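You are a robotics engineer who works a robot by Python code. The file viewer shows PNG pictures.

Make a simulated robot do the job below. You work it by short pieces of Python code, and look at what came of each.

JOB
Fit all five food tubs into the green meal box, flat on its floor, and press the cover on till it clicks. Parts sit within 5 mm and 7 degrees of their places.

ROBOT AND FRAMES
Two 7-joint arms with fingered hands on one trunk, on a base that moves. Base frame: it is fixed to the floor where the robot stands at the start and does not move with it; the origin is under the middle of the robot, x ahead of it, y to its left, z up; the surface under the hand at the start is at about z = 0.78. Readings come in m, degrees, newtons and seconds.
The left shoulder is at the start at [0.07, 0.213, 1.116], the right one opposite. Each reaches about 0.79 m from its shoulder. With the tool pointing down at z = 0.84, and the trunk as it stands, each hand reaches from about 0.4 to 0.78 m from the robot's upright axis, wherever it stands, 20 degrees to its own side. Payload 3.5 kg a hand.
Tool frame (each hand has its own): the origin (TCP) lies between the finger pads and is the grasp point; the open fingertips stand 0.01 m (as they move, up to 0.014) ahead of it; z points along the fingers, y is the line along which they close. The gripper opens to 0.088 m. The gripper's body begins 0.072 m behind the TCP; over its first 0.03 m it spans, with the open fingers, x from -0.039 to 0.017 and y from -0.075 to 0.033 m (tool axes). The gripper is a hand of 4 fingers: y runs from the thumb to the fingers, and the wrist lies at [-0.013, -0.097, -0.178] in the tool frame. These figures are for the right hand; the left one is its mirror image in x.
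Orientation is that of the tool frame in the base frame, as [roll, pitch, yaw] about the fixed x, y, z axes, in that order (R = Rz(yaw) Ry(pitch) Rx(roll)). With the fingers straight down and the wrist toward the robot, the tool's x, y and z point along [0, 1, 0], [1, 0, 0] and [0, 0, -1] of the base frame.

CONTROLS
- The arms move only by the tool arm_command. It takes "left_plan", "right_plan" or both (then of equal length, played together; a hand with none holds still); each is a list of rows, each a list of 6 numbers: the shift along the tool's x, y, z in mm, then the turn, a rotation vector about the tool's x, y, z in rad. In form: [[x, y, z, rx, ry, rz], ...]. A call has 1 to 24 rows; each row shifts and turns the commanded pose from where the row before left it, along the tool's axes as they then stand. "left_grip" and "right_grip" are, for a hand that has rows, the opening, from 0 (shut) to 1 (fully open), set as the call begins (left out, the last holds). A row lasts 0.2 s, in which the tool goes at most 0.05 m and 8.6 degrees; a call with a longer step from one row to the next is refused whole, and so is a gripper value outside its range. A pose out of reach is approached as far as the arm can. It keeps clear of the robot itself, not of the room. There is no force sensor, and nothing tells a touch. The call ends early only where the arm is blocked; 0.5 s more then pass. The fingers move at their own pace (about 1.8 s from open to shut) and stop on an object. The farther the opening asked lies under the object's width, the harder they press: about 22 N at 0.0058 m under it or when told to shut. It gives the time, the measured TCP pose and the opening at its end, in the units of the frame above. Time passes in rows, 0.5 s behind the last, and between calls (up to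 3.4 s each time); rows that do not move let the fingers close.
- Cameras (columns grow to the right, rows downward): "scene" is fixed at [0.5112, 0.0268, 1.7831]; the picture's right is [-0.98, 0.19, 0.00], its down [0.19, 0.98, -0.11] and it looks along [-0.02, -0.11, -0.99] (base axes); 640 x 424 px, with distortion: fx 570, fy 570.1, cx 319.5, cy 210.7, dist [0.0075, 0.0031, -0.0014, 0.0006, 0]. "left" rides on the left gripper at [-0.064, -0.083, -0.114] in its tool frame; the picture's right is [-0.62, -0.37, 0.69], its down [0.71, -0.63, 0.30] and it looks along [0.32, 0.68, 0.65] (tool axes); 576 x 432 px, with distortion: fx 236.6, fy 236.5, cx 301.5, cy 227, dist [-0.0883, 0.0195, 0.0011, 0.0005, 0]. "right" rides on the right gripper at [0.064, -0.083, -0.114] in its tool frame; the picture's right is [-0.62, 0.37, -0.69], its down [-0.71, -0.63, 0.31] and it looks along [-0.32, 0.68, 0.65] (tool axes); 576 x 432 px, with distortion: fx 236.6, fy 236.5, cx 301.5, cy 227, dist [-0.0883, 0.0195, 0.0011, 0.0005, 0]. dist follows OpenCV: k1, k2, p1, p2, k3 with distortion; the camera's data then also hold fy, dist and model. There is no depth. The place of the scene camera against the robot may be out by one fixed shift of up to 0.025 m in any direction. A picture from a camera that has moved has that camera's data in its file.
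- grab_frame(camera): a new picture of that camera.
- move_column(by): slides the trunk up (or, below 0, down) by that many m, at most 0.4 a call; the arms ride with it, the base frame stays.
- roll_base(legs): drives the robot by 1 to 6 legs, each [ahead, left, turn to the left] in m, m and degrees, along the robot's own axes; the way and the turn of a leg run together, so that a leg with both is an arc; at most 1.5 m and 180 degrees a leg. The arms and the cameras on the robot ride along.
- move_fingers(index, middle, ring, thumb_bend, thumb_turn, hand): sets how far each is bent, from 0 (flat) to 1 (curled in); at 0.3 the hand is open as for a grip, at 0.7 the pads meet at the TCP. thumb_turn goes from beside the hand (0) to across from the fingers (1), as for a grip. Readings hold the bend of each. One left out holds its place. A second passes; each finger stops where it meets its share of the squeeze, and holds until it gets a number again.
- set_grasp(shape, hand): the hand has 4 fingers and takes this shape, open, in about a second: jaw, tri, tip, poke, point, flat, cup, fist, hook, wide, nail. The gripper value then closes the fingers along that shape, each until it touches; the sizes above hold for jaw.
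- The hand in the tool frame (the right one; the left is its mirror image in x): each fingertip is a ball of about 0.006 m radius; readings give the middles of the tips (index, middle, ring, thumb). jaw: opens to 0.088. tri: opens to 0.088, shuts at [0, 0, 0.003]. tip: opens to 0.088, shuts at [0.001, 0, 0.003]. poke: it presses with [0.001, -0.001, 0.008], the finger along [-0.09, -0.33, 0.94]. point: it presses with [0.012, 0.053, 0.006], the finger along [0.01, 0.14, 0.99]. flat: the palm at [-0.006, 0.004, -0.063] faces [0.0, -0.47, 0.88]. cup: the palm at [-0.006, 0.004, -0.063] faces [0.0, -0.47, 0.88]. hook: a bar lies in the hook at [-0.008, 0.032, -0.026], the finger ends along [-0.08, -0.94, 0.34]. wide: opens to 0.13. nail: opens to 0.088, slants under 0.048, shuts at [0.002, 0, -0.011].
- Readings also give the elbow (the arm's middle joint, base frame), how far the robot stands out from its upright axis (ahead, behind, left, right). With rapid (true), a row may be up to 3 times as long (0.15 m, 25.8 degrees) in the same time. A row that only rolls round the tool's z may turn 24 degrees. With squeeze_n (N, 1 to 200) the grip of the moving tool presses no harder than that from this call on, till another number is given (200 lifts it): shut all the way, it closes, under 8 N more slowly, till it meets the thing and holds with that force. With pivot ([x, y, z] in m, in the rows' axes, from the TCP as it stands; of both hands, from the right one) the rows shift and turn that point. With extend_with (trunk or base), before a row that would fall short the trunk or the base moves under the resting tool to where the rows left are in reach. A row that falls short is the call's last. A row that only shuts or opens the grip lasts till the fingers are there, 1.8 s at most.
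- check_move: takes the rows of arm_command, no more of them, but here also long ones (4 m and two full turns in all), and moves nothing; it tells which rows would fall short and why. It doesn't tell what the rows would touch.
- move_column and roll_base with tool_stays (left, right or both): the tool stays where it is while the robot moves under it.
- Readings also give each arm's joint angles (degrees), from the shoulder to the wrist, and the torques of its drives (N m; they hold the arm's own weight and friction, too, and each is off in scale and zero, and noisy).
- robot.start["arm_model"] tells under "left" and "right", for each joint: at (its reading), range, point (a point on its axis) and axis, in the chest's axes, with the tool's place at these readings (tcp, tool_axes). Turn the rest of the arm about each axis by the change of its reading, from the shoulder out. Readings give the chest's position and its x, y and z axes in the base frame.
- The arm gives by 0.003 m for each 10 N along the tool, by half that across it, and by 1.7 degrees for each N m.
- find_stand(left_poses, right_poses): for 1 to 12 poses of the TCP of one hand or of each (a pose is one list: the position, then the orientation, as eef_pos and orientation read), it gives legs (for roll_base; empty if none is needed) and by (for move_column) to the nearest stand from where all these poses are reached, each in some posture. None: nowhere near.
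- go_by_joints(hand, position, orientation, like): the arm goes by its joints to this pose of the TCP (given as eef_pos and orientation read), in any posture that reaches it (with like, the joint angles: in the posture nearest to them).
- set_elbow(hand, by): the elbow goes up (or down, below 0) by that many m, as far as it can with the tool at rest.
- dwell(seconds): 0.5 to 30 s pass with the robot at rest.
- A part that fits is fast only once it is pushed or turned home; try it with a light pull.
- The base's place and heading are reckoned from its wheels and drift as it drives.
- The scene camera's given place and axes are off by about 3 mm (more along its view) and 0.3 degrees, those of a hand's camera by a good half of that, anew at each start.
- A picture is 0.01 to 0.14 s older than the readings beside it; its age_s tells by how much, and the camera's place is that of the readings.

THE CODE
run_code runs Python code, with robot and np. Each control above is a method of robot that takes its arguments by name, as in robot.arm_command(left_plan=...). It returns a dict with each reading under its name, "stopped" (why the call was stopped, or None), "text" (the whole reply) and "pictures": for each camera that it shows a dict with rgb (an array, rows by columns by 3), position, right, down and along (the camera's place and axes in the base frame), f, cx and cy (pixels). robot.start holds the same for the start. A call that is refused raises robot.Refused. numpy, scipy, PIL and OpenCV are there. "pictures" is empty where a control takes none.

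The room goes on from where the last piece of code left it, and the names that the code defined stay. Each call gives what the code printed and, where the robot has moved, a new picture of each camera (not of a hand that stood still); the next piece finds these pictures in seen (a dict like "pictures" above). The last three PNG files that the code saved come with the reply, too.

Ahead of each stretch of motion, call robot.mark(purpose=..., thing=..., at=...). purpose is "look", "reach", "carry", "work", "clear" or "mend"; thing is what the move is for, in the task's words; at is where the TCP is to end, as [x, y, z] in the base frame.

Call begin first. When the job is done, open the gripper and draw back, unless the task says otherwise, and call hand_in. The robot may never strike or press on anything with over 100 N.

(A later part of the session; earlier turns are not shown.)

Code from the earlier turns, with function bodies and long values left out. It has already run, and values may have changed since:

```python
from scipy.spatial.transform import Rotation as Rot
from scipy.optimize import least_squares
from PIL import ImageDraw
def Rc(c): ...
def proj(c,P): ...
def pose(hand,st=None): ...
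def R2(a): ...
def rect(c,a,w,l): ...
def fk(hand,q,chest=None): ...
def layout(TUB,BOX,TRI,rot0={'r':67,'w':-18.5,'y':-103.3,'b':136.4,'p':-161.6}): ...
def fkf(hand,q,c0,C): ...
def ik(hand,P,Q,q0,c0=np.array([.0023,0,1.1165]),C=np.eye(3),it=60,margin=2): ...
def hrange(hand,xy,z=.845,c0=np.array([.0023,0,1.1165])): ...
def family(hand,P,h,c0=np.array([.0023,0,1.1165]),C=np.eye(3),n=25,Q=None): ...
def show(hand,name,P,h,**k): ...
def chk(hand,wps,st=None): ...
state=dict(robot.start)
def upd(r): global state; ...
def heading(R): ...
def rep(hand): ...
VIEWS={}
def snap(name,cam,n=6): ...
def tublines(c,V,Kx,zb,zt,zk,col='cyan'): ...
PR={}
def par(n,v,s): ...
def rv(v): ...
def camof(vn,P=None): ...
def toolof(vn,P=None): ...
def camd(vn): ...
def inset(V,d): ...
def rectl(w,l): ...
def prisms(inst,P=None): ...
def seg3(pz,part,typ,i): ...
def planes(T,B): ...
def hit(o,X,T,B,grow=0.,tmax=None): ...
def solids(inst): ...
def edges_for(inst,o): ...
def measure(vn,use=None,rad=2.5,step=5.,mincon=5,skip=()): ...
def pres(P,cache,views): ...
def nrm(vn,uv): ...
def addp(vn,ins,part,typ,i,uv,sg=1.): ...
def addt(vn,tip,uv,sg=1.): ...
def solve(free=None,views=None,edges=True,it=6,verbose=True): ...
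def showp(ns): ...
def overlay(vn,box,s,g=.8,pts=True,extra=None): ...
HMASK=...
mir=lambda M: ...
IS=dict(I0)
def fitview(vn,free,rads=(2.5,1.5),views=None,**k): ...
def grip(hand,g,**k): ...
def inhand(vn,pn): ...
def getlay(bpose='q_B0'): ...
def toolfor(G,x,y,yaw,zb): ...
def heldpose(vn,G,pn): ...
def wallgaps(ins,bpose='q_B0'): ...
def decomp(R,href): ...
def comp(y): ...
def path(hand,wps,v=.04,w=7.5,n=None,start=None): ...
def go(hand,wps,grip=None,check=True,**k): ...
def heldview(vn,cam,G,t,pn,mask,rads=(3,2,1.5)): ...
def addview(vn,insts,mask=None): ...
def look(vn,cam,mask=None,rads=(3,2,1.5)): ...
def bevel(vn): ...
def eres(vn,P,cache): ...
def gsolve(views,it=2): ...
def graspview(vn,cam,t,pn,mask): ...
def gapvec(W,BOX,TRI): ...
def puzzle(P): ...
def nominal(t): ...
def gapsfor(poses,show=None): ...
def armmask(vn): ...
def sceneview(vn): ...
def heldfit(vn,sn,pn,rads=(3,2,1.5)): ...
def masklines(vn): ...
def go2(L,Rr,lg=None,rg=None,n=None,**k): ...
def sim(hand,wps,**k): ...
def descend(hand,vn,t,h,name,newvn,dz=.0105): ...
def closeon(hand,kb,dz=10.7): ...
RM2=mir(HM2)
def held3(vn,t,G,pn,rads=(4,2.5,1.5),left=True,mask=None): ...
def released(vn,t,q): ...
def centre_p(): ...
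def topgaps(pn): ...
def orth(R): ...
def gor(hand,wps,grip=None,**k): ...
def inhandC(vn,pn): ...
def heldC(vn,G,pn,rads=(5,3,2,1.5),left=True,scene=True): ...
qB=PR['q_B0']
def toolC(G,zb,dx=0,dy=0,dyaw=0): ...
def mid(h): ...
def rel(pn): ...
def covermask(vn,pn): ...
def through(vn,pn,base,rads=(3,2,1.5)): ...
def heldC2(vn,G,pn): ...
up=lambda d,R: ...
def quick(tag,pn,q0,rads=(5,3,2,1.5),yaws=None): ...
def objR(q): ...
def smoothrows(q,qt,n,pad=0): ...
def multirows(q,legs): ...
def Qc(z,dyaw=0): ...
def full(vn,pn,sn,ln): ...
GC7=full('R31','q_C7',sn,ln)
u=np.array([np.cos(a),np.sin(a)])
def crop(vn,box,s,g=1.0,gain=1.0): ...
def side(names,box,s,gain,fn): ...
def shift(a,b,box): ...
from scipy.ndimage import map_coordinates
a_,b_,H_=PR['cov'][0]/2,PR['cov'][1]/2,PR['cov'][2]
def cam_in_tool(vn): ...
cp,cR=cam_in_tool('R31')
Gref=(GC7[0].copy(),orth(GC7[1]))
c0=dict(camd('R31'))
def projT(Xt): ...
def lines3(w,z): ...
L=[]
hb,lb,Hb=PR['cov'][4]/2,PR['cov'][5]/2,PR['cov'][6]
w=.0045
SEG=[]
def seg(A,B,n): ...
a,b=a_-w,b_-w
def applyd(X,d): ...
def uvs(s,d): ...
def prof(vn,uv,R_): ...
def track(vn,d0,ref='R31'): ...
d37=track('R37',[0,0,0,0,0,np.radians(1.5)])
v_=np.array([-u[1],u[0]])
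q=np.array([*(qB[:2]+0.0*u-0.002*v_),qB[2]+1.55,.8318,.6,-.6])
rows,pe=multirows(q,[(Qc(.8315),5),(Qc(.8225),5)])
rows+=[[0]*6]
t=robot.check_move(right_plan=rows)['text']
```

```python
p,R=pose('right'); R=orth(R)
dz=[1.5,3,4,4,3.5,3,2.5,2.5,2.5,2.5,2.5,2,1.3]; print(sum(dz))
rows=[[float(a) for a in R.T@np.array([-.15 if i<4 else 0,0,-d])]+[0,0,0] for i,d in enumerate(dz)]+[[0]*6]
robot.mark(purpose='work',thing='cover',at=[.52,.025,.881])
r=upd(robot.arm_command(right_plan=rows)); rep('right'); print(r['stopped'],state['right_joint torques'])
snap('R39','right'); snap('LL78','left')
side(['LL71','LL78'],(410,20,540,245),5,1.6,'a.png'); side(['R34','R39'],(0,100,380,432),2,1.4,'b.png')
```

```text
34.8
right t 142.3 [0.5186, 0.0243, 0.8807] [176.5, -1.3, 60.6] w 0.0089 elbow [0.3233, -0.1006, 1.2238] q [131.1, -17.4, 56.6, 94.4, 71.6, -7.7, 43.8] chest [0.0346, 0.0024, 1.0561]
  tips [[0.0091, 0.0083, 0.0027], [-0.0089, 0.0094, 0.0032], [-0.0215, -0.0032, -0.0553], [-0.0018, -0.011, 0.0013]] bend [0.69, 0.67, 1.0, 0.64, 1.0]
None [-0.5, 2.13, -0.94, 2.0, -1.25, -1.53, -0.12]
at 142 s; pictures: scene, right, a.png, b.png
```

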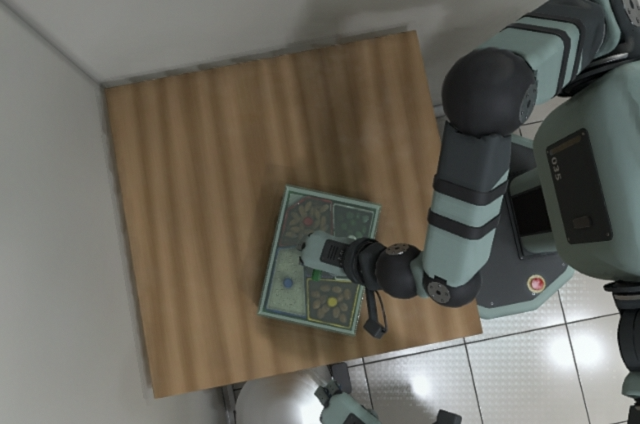

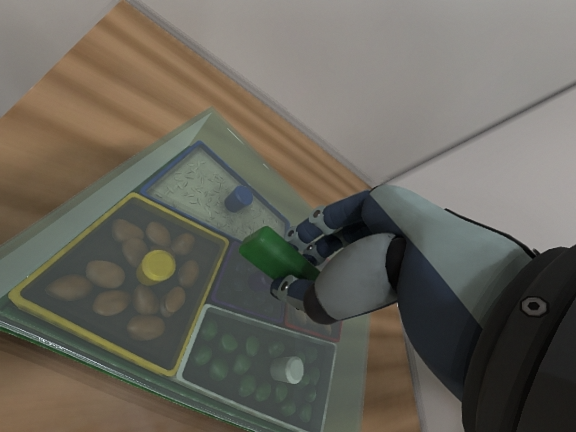

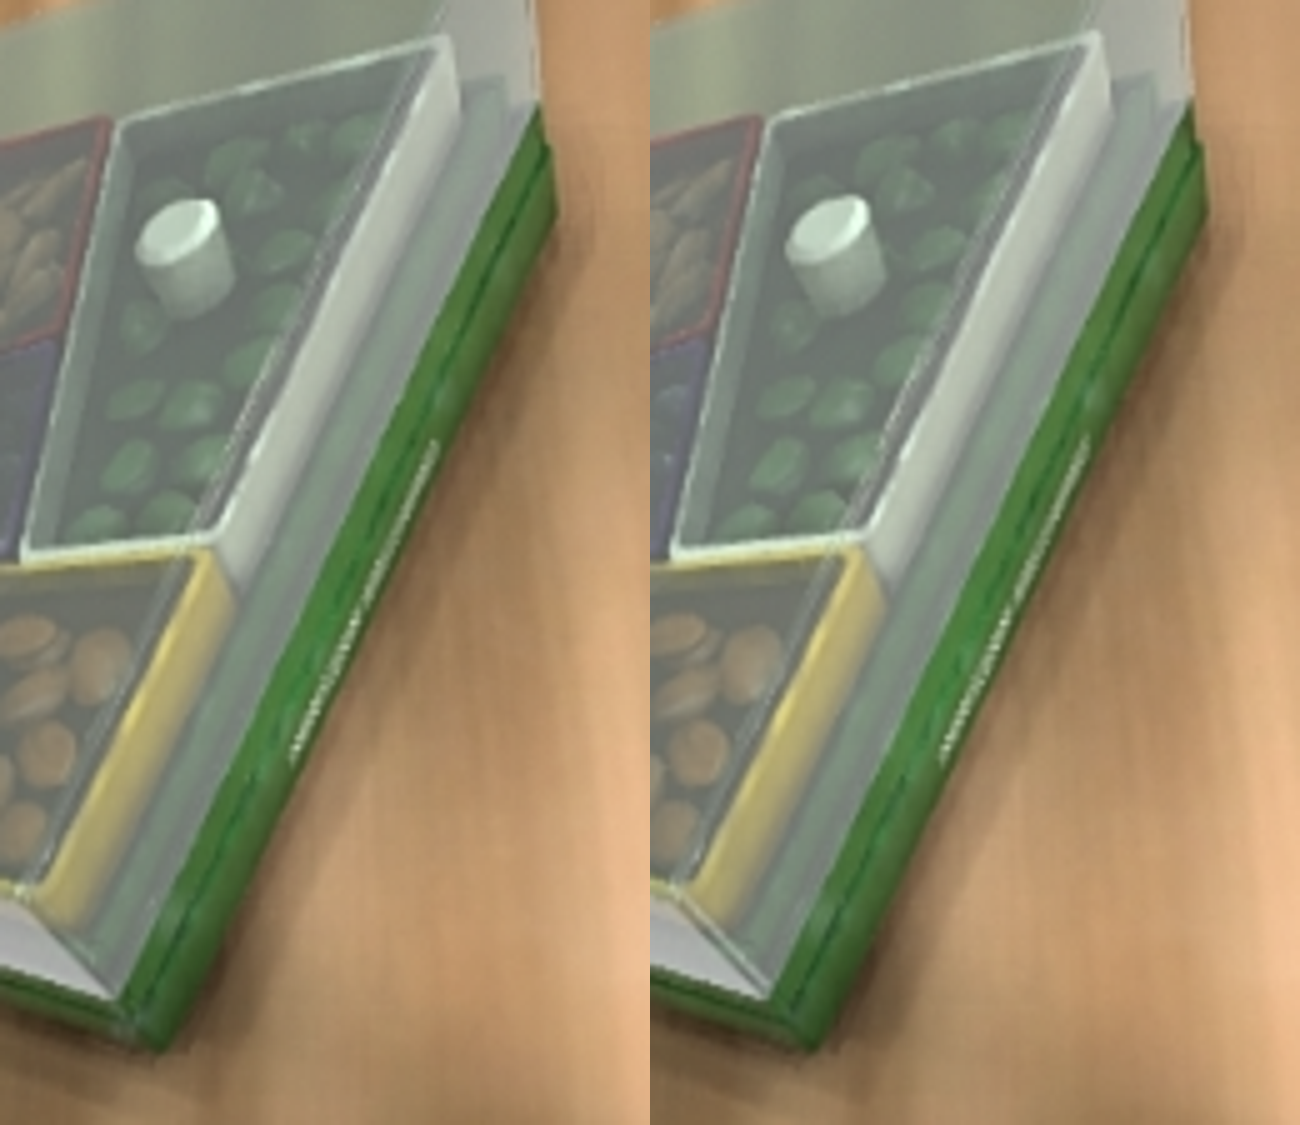

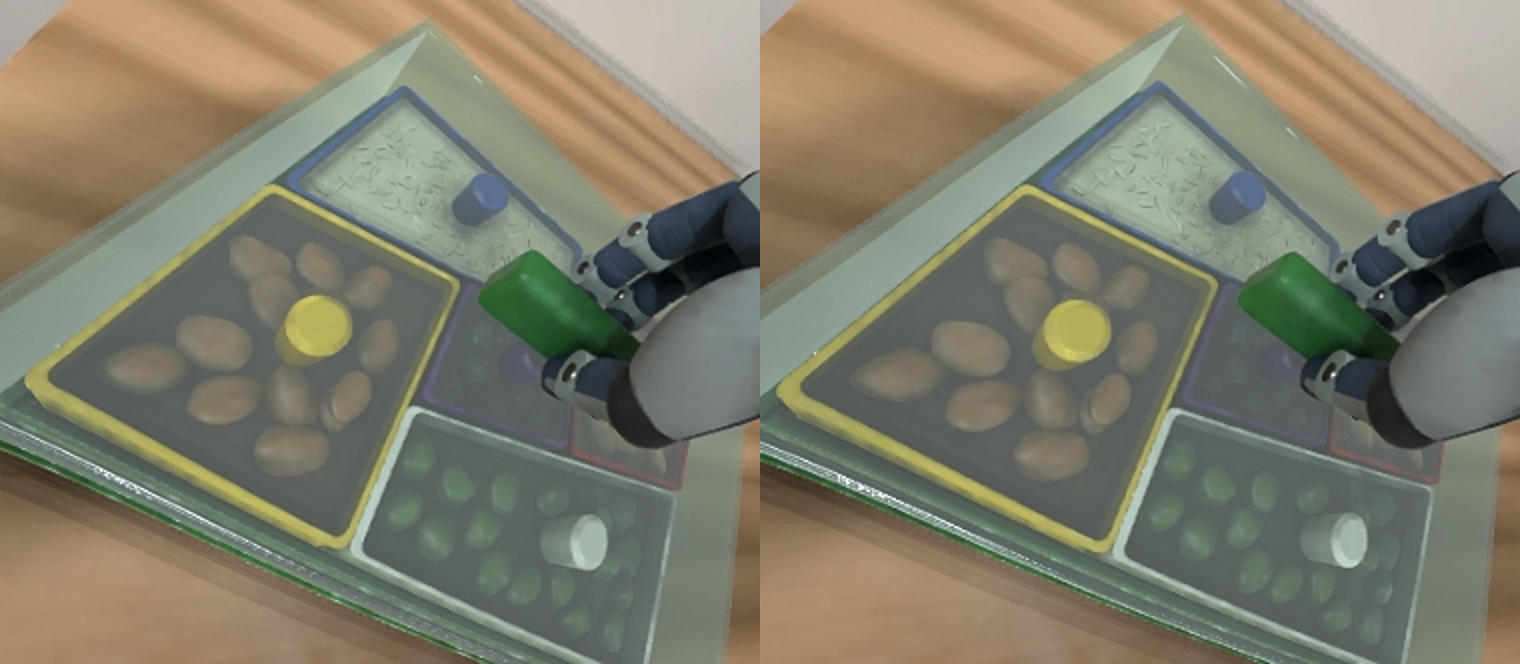

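```python
p,R=pose('right'); R=orth(R)
robot.mark(purpose='work',thing='cover',at=[float(a) for a in p+[0,0,.002]])
r=upd(robot.arm_command(right_plan=[up(d,R) for d in(3,5,4.5,2.7,1.4,.9,.5)]+[[0]*6])); rep('right'); print(r['stopped'],state['right_joint torques'])
snap('R40','right'); snap('LL79','left')
side(['LL78','LL79'],(410,20,540,245),5,1.6,'a.png'); side(['R39','R40'],(0,100,380,432),2,1.4,'b.png')
for a,b in(('R39','R40'),): print(a,b,'handle',shift(a,b,(236,222,280,262)),'yellow knob',shift(a,b,(132,242,182,290)),'blue knob',shift(a,b,(222,182,258,216)))
for a,b in(('LL78','LL79'),): print(a,b,'handle',shift(a,b,(362,104,388,126)),'yellow knob',shift(a,b,(386,142,412,168)))
```

```text
right t 144.0 [0.5193, 0.0247, 0.8825] [177.0, -0.5, 60.9] w 0.0088 elbow [0.3237, -0.1026, 1.2238] q [131.2, -16.8, 58.1, 94.8, 73.2, -7.9, 42.9] chest [0.0393, 0.0024, 1.055]
  tips [[0.0091, 0.0083, 0.0027], [-0.0089, 0.0094, 0.0032], [-0.0215, -0.0032, -0.0553], [-0.0018, -0.011, 0.0013]] bend [0.69, 0.67, 1.0, 0.64, 1.0]
None [14.29, 6.04, 1.72, -3.71, 1.5, 0.95, 0.22]
R39 R40 handle (array([-1.13,  0.53], dtype=float32), 0.992) yellow knob (array([-1.38, -0.94], dtype=float32), 0.995) blue knob (array([-0.56, -0.49], dtype=float32), 0.99)
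LL78 LL79 handle (array([ 1.93, -1.12], dtype=float32), 0.994) yellow knob (array([ 1.47, -0.92], dtype=float32), 0.98)
at 144 s; pictures: scene, a.png, b.png
```

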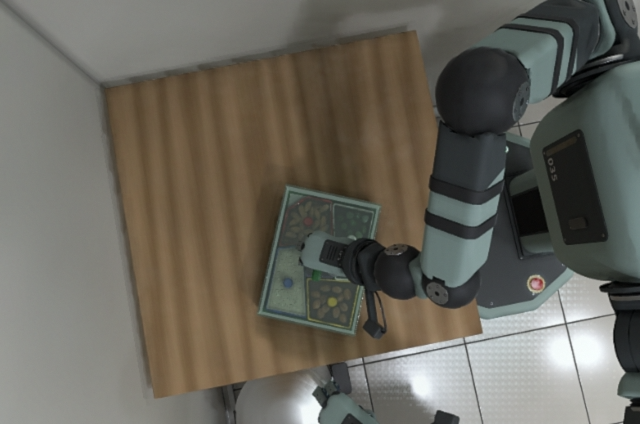

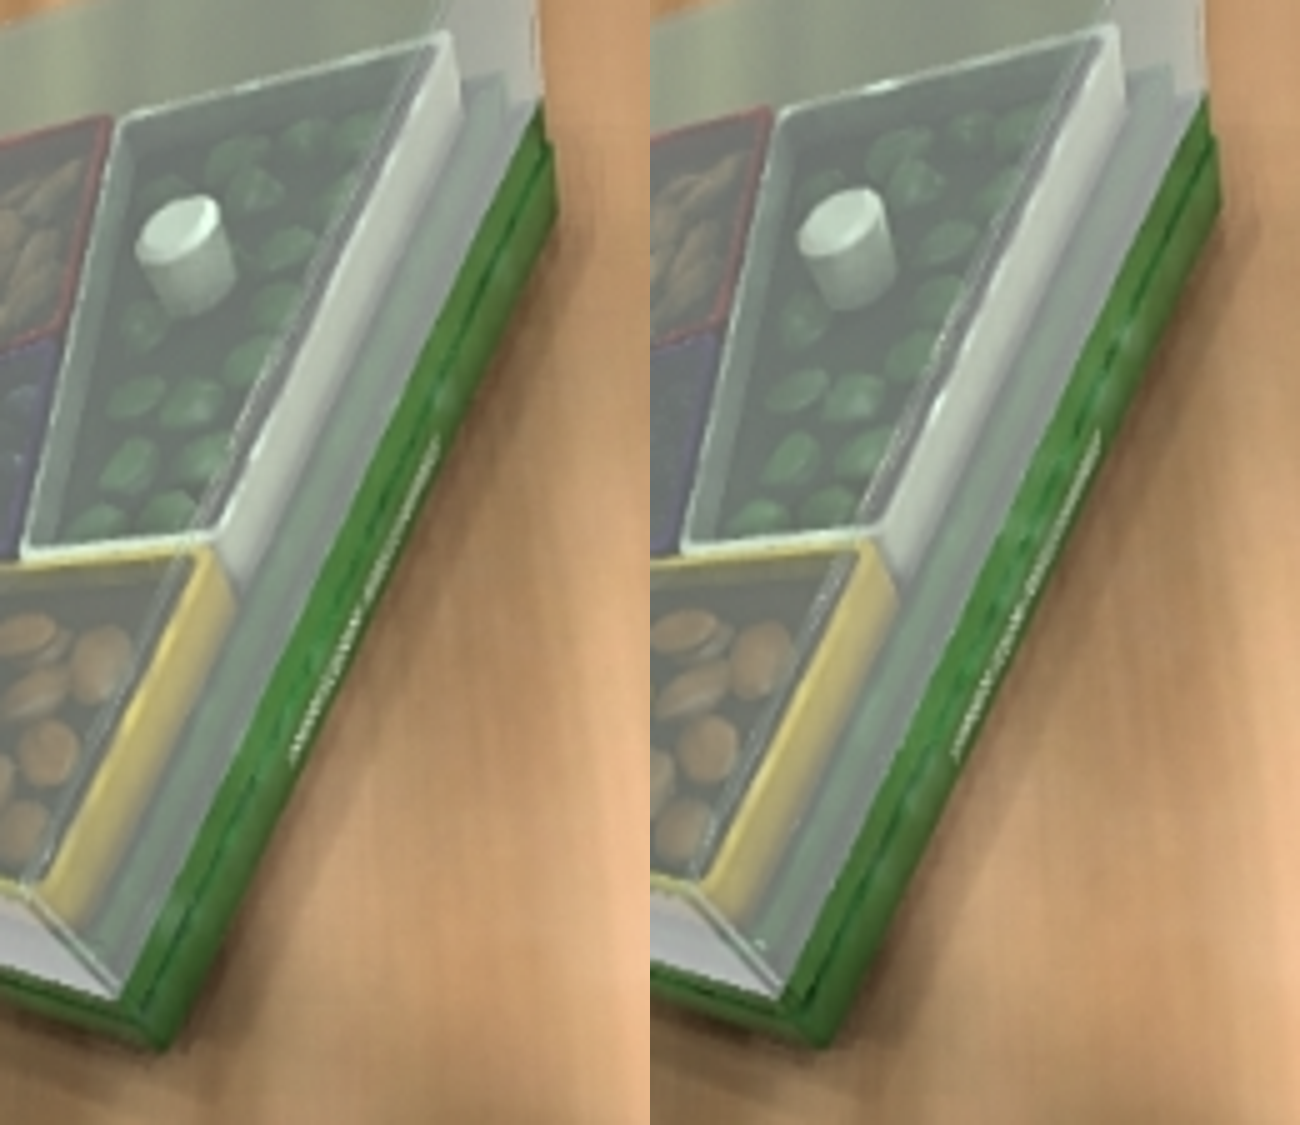

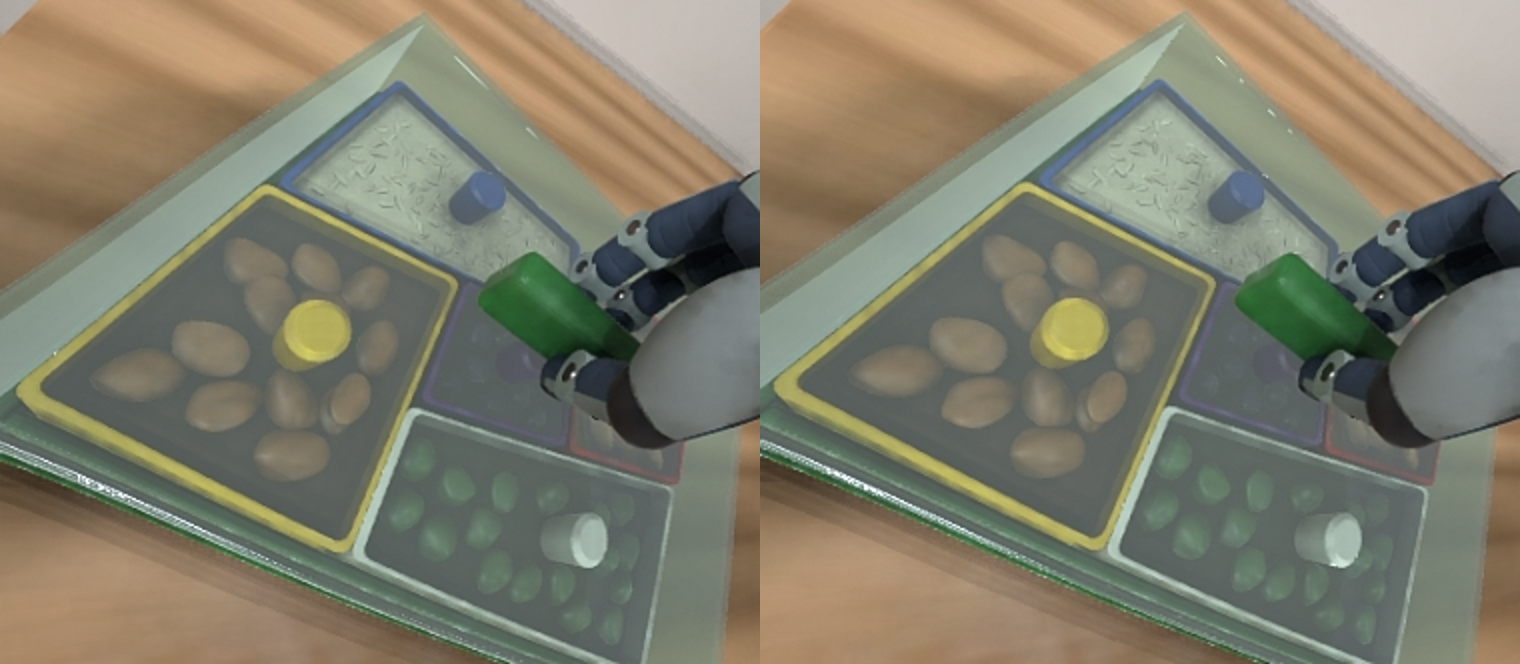

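```python
p,R=pose('right'); R=orth(R)
robot.mark(purpose='clear',thing='cover',at=[.47,-.17,1.0])
r=upd(robot.arm_command(right_plan=[up(-1.5,R),up(-1.0,R),[0]*6,[0]*6],right_grip=.55)); rep('right'); print(r['stopped'],state['right_joint torques'])
snap('LL80','left'); side(['LL79','LL80'],(290,0,550,250),3,1.4,'a.png')
pr,Rr_=pose('right'); pl,Rl_=pose('left')
WR=[(pr+[0,0,.035],Rr_),([.505,-.04,.97],-20),([.48,-.16,1.0],0)]
WL=[([.505,.245,1.0],-40)]
sim('right',WR,v=.035); sim('left',WL,v=.035)
```

```text
right t 145.4 [0.5203, 0.0246, 0.8841] [176.8, -0.7, 60.8] w 0.0419 elbow [0.3237, -0.1026, 1.2238] q [131.1, -16.9, 57.9, 94.5, 73.3, -7.8, 42.9] chest [0.0392, 0.0014, 1.0536]
  tips [[0.0081, 0.0283, 0.0022], [-0.0081, 0.0301, 0.0031], [-0.0211, -0.0049, -0.0486], [-0.0005, -0.028, 0.0017]] bend [0.5, 0.48, 0.97, 0.55, 1.0]
None [11.9, 4.71, 3.25, -2.66, 0.24, 0.0, 0.04]
[  0.52    0.025   0.901 -29.22 ] True [133. -16.  59.  94.  74. -10.  41.] [ 0.32 -0.1   1.23] [0.37 0.08 1.12]
[  0.519   0.02    0.933 -28.519] True [137. -14.  61.  94.  75. -13.  37.] [ 0.31 -0.12  1.25] [0.37 0.07 1.15]
[  0.513  -0.006   0.953 -25.002] True [140.  -6.  62. 100.  73. -13.  33.] [ 0.3  -0.15  1.27] [0.36 0.04 1.18]
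[  0.506  -0.035   0.968 -20.8  ] True [143.   2.  62. 107.  72. -12.  28.] [ 0.3  -0.2   1.28] [0.36 0.   1.19]
[  0.5    -0.065   0.98  -16.127] True [145.  10.  62. 114.  70. -10.  23.] [ 0.29 -0.24  1.29] [ 0.35 -0.04  1.21]
[  0.493  -0.096   0.99  -11.078] True [148.  19.  61. 119.  68.  -8.  16.] [ 0.27 -0.28  1.29] [ 0.35 -0.08  1.22]
[ 0.486 -0.128  0.997 -5.678] True [150.  28.  59. 124.  66.  -7.   6.] [ 0.25 -0.33  1.28] [ 0.34 -0.13  1.23]
[ 0.482 -0.15   1.    -1.725] True [152.  34.  58. 126.  65.  -7.  -1.] [ 0.24 -0.36  1.27] [ 0.34 -0.16  1.23]
[ 0.48 -0.16  1.    0.  ] True [152.  37.  57. 127.  65.  -7.  -4.] [ 0.24 -0.37  1.27] [ 0.33 -0.17  1.23]
[  0.517   0.234   0.957 -44.   ] True [124.  63.  77. 110.  63. -16. -79.] [0.24 0.47 1.13] [0.41 0.33 1.19]
[  0.511   0.239   0.978 -42.   ] True [127.  64.  78. 110.  66. -18. -77.] [0.24 0.47 1.14] [0.4  0.33 1.21]
[  0.507   0.243   0.994 -40.6  ] True [129.  64.  79. 109.  68. -19. -75.] [0.23 0.47 1.15] [0.39 0.33 1.22]
[  0.505   0.245   1.    -40.   ] True [130.  63.  79. 109.  70. -19. -75.] [0.23 0.47 1.15] [0.39 0.33 1.23]
at 146 s; pictures: scene, right, a.png
```

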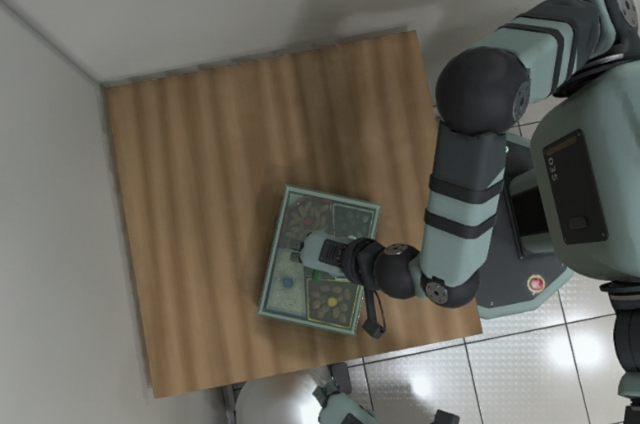

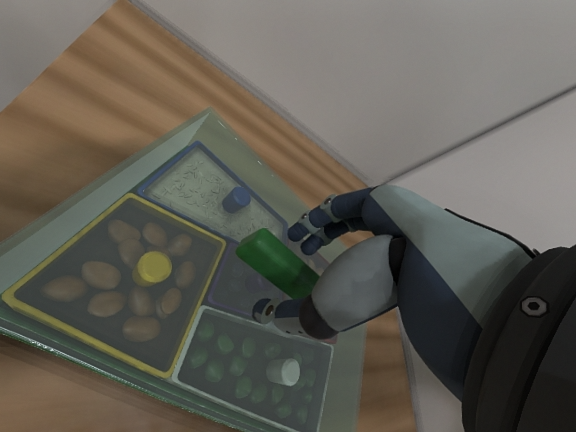

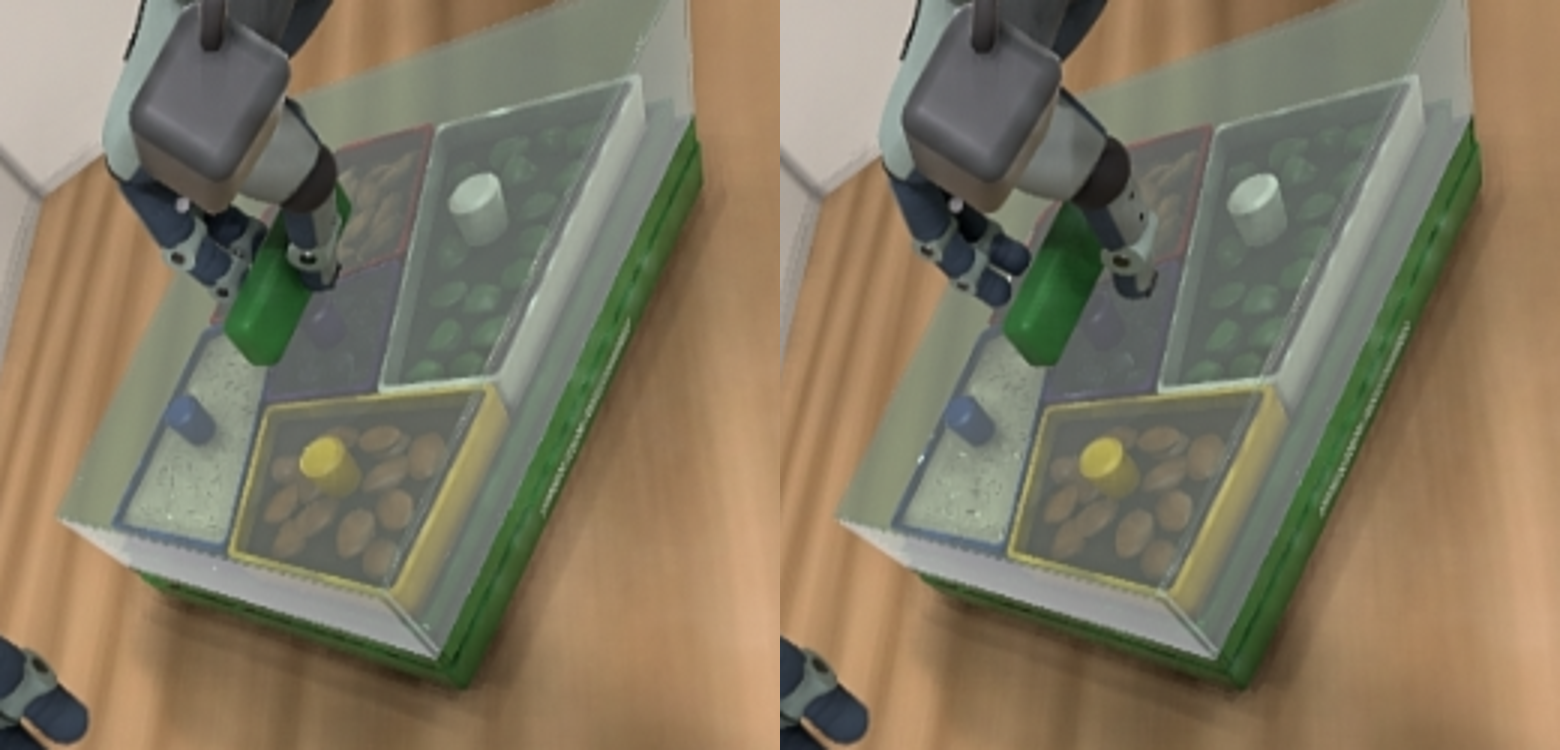

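```python
WR=[(pr+[0,0,.04],Rr_),([.515,-.03,1.01],-22)]
WL=[([.505,.245,1.01],-42)]
rows,ps=path('right',WR,v=.03); qq=np.array(state['right_joint angles']); c0_=np.array(state['chest position']); ymin=0
for y_ in ps:
    qq,ok=ik('right',y_[:3],comp(y_),qq,c0_,margin=0); ymin=min(ymin,fk('right',qq)[2][3][1])
print('elbow y',ymin)
if ymin>-.245:
    robot.mark(purpose='clear',thing='cover',at=[.515,-.03,1.01])
    r=go2(WL,WR,lg=1,rg=1,v=.03)
    if r is not None:
        print(r['stopped']); snap('R41','right'); snap('LL81','left'); snap('S81','scene')
        crop('LL81',(280,20,540,280),4,1.0,1.4).save('a.png'); crop('R41',(40,180,340,432),4,1.0,1.4).save('b.png'); crop('S81',(230,160,420,360),5,1.0,1.4).save('c.png')
```

```text
elbow y -0.1897388138187319
rows 7 took 2.0
left t 147.4 [0.5065, 0.2458, 1.0098] [179.8, 0.0, 47.7] w 0.081 elbow [0.2311, 0.4646, 1.1565] q [130.4, 63.0, 80.2, 107.4, 70.8, -21.5, -77.9] chest [0.039, 0.001, 1.0531]
  tips [[-0.0079, 0.0478, 0.0034], [0.0067, 0.0492, 0.0044], [0.0209, -0.0066, -0.0471], [-0.0004, -0.0499, 0.0011]] bend [0.31, 0.3, 0.95, 0.36, 0.98]
right t 147.4 [0.5148, -0.0321, 1.0074] [-179.7, -0.3, 68.1] w 0.0868 elbow [0.2709, -0.1906, 1.2982] q [148.9, 0.5, 59.8, 101.8, 69.4, -19.5, 24.0] chest [0.039, 0.001, 1.0531]
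  tips [[0.0083, 0.0479, 0.0038], [-0.0072, 0.0497, 0.0027], [-0.0204, -0.0055, -0.0465], [0.0001, -0.0503, 0.0008]] bend [0.31, 0.3, 0.95, 0.3, 0.97]
[0.538, 0.265, 0.533, 0.276]
None
at 150 s; pictures: scene, right, left, a.png, b.png, c.png
```

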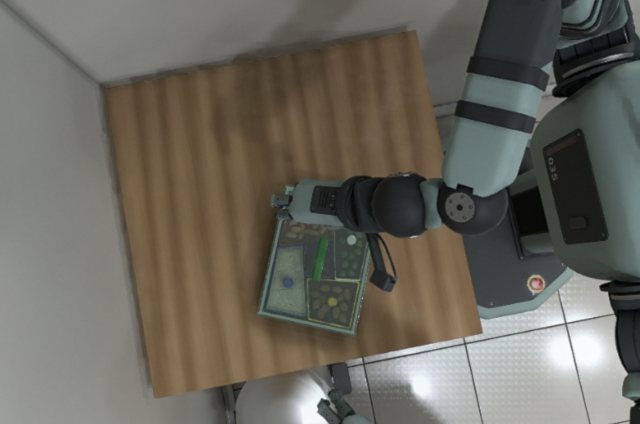

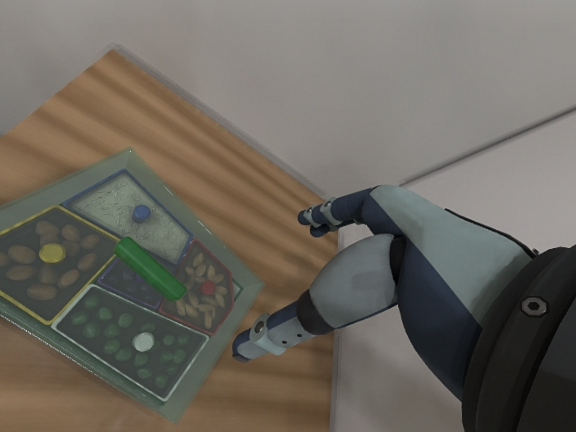

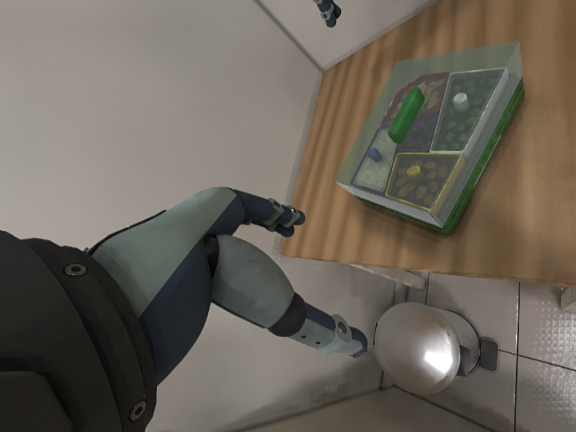

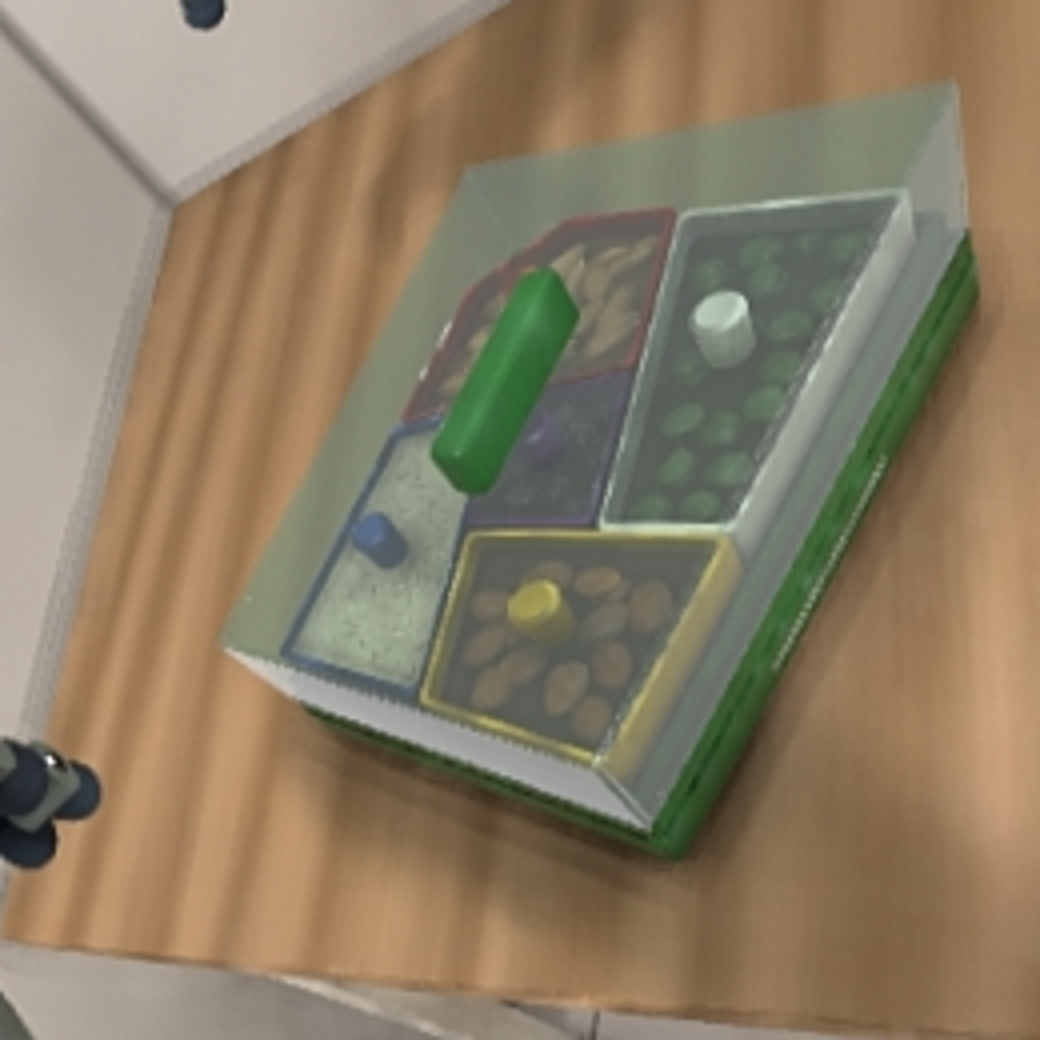

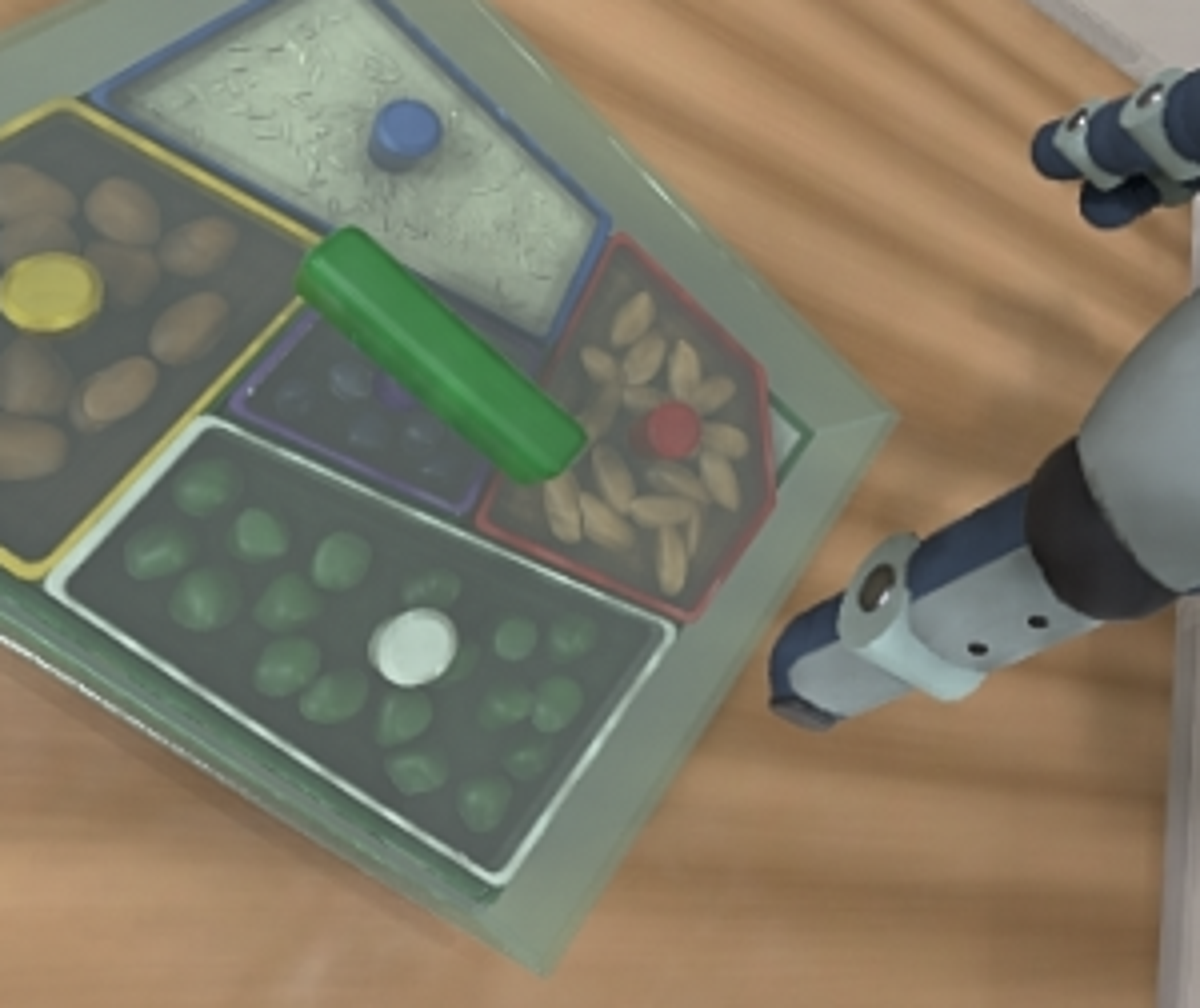

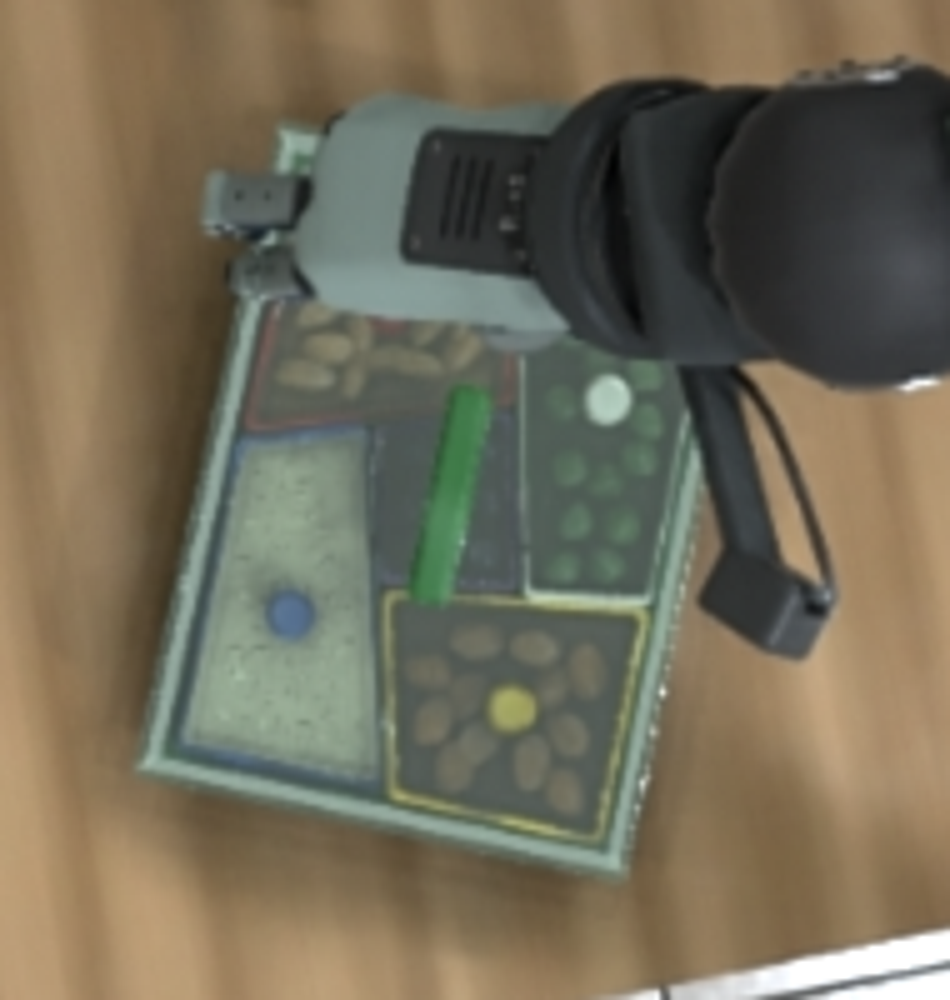

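```python
par('q_Cf',Qc(.804),[.01,.01,10,.005,5,5]); IS['C']=('C','q_Cf')
addview('R41',IS.values(),mir(HMASK)); addview('LL81',IS.values(),HMASK); sceneview('S82')
VIEWS['LL81']['mask']=HMASK+armmask('LL81')
through('R41','q_Cf',mir(HMASK)); through('LL81','q_Cf',HMASK)
for rad in(2,1.5):
    for v in('R41','LL81'): measure(v,rad=rad,use=['C'],mincon=4)
    measure('S82',rad=1.6,use=['C']); solve(free=['q_Cf'],views=['R41','LL81','S82'],it=2,verbose=False)
rel('q_Cf'); overlay('LL81',(310,20,540,250),4).save('a.png')
for v,m in(('R41',mir(HMASK)),('LL81',HMASK)):
    VIEWS[v]['insts']=[x for k,x in IS.items() if k!='C']; VIEWS[v]['mask']=m+covermask(v,'q_Cf'); measure(v,rad=1.5,mincon=4)
fr=['q_%s_f'%t for t in 'ywrbp']; solve(free=fr,views=['R41','LL81'],it=3,verbose=False)
for t in 'ywrbp':
    q=PR['q_%s_f'%t]; n=nominal(t); print(t,'off mm',(np.linalg.norm(q[:2]-n[:2])*1000).round(1),'deg',(q[2]-n[2]).round(1),'z',(q[3]*1000).round(1),'tilt',q[4:].round(1))
```

```text
through R41 191 0.38
v_R41 [ 0.35  0.31 -0.23 -0.03 -0.04 -0.01] +- [0.5  0.5  0.34 0.1  0.1  0.05]
through LL81 101 0.15
v_LL81 [ 0.03  0.08 -0.05  0.01 -0.03  0.05] +- [0.61 0.6  0.59 0.09 0.1  0.09]
q_Cf d short 0.12 d long 0.34 dyaw -0.11 z 803.0 tilt [-0.03  0.32] corner z [802.9 803.7 803.1 802.3]
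y off mm 1.6 deg 0.2 z 803.9 tilt [-0.2  0.9]
w off mm 1.7 deg 0.2 z 803.1 tilt [-0.1  0.2]
r off mm 0.2 deg -0.3 z 804.9 tilt [-0.1 -0.7]
b off mm 2.1 deg 0.5 z 804.6 tilt [-0.2 -0.3]
p off mm 1.1 deg -0.2 z 804.7 tilt [-1.1  0.5]
at 152 s; pictures: a.png
```

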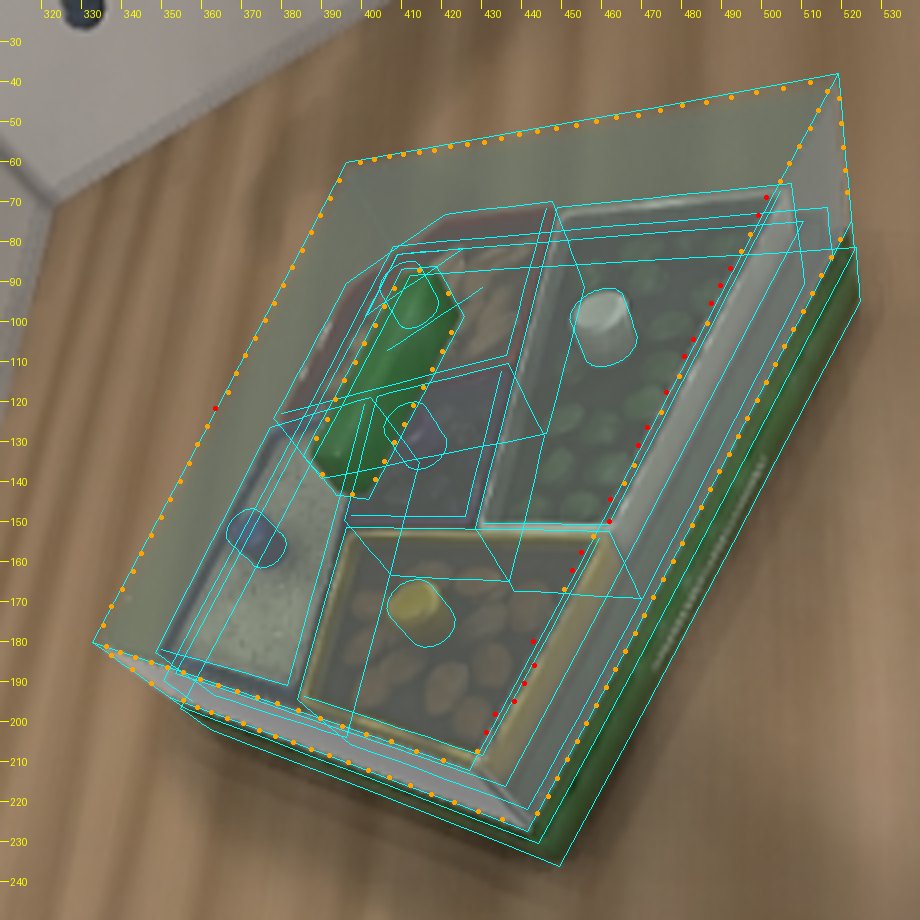

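Request:
hand_in()

```text
Handed in.
```

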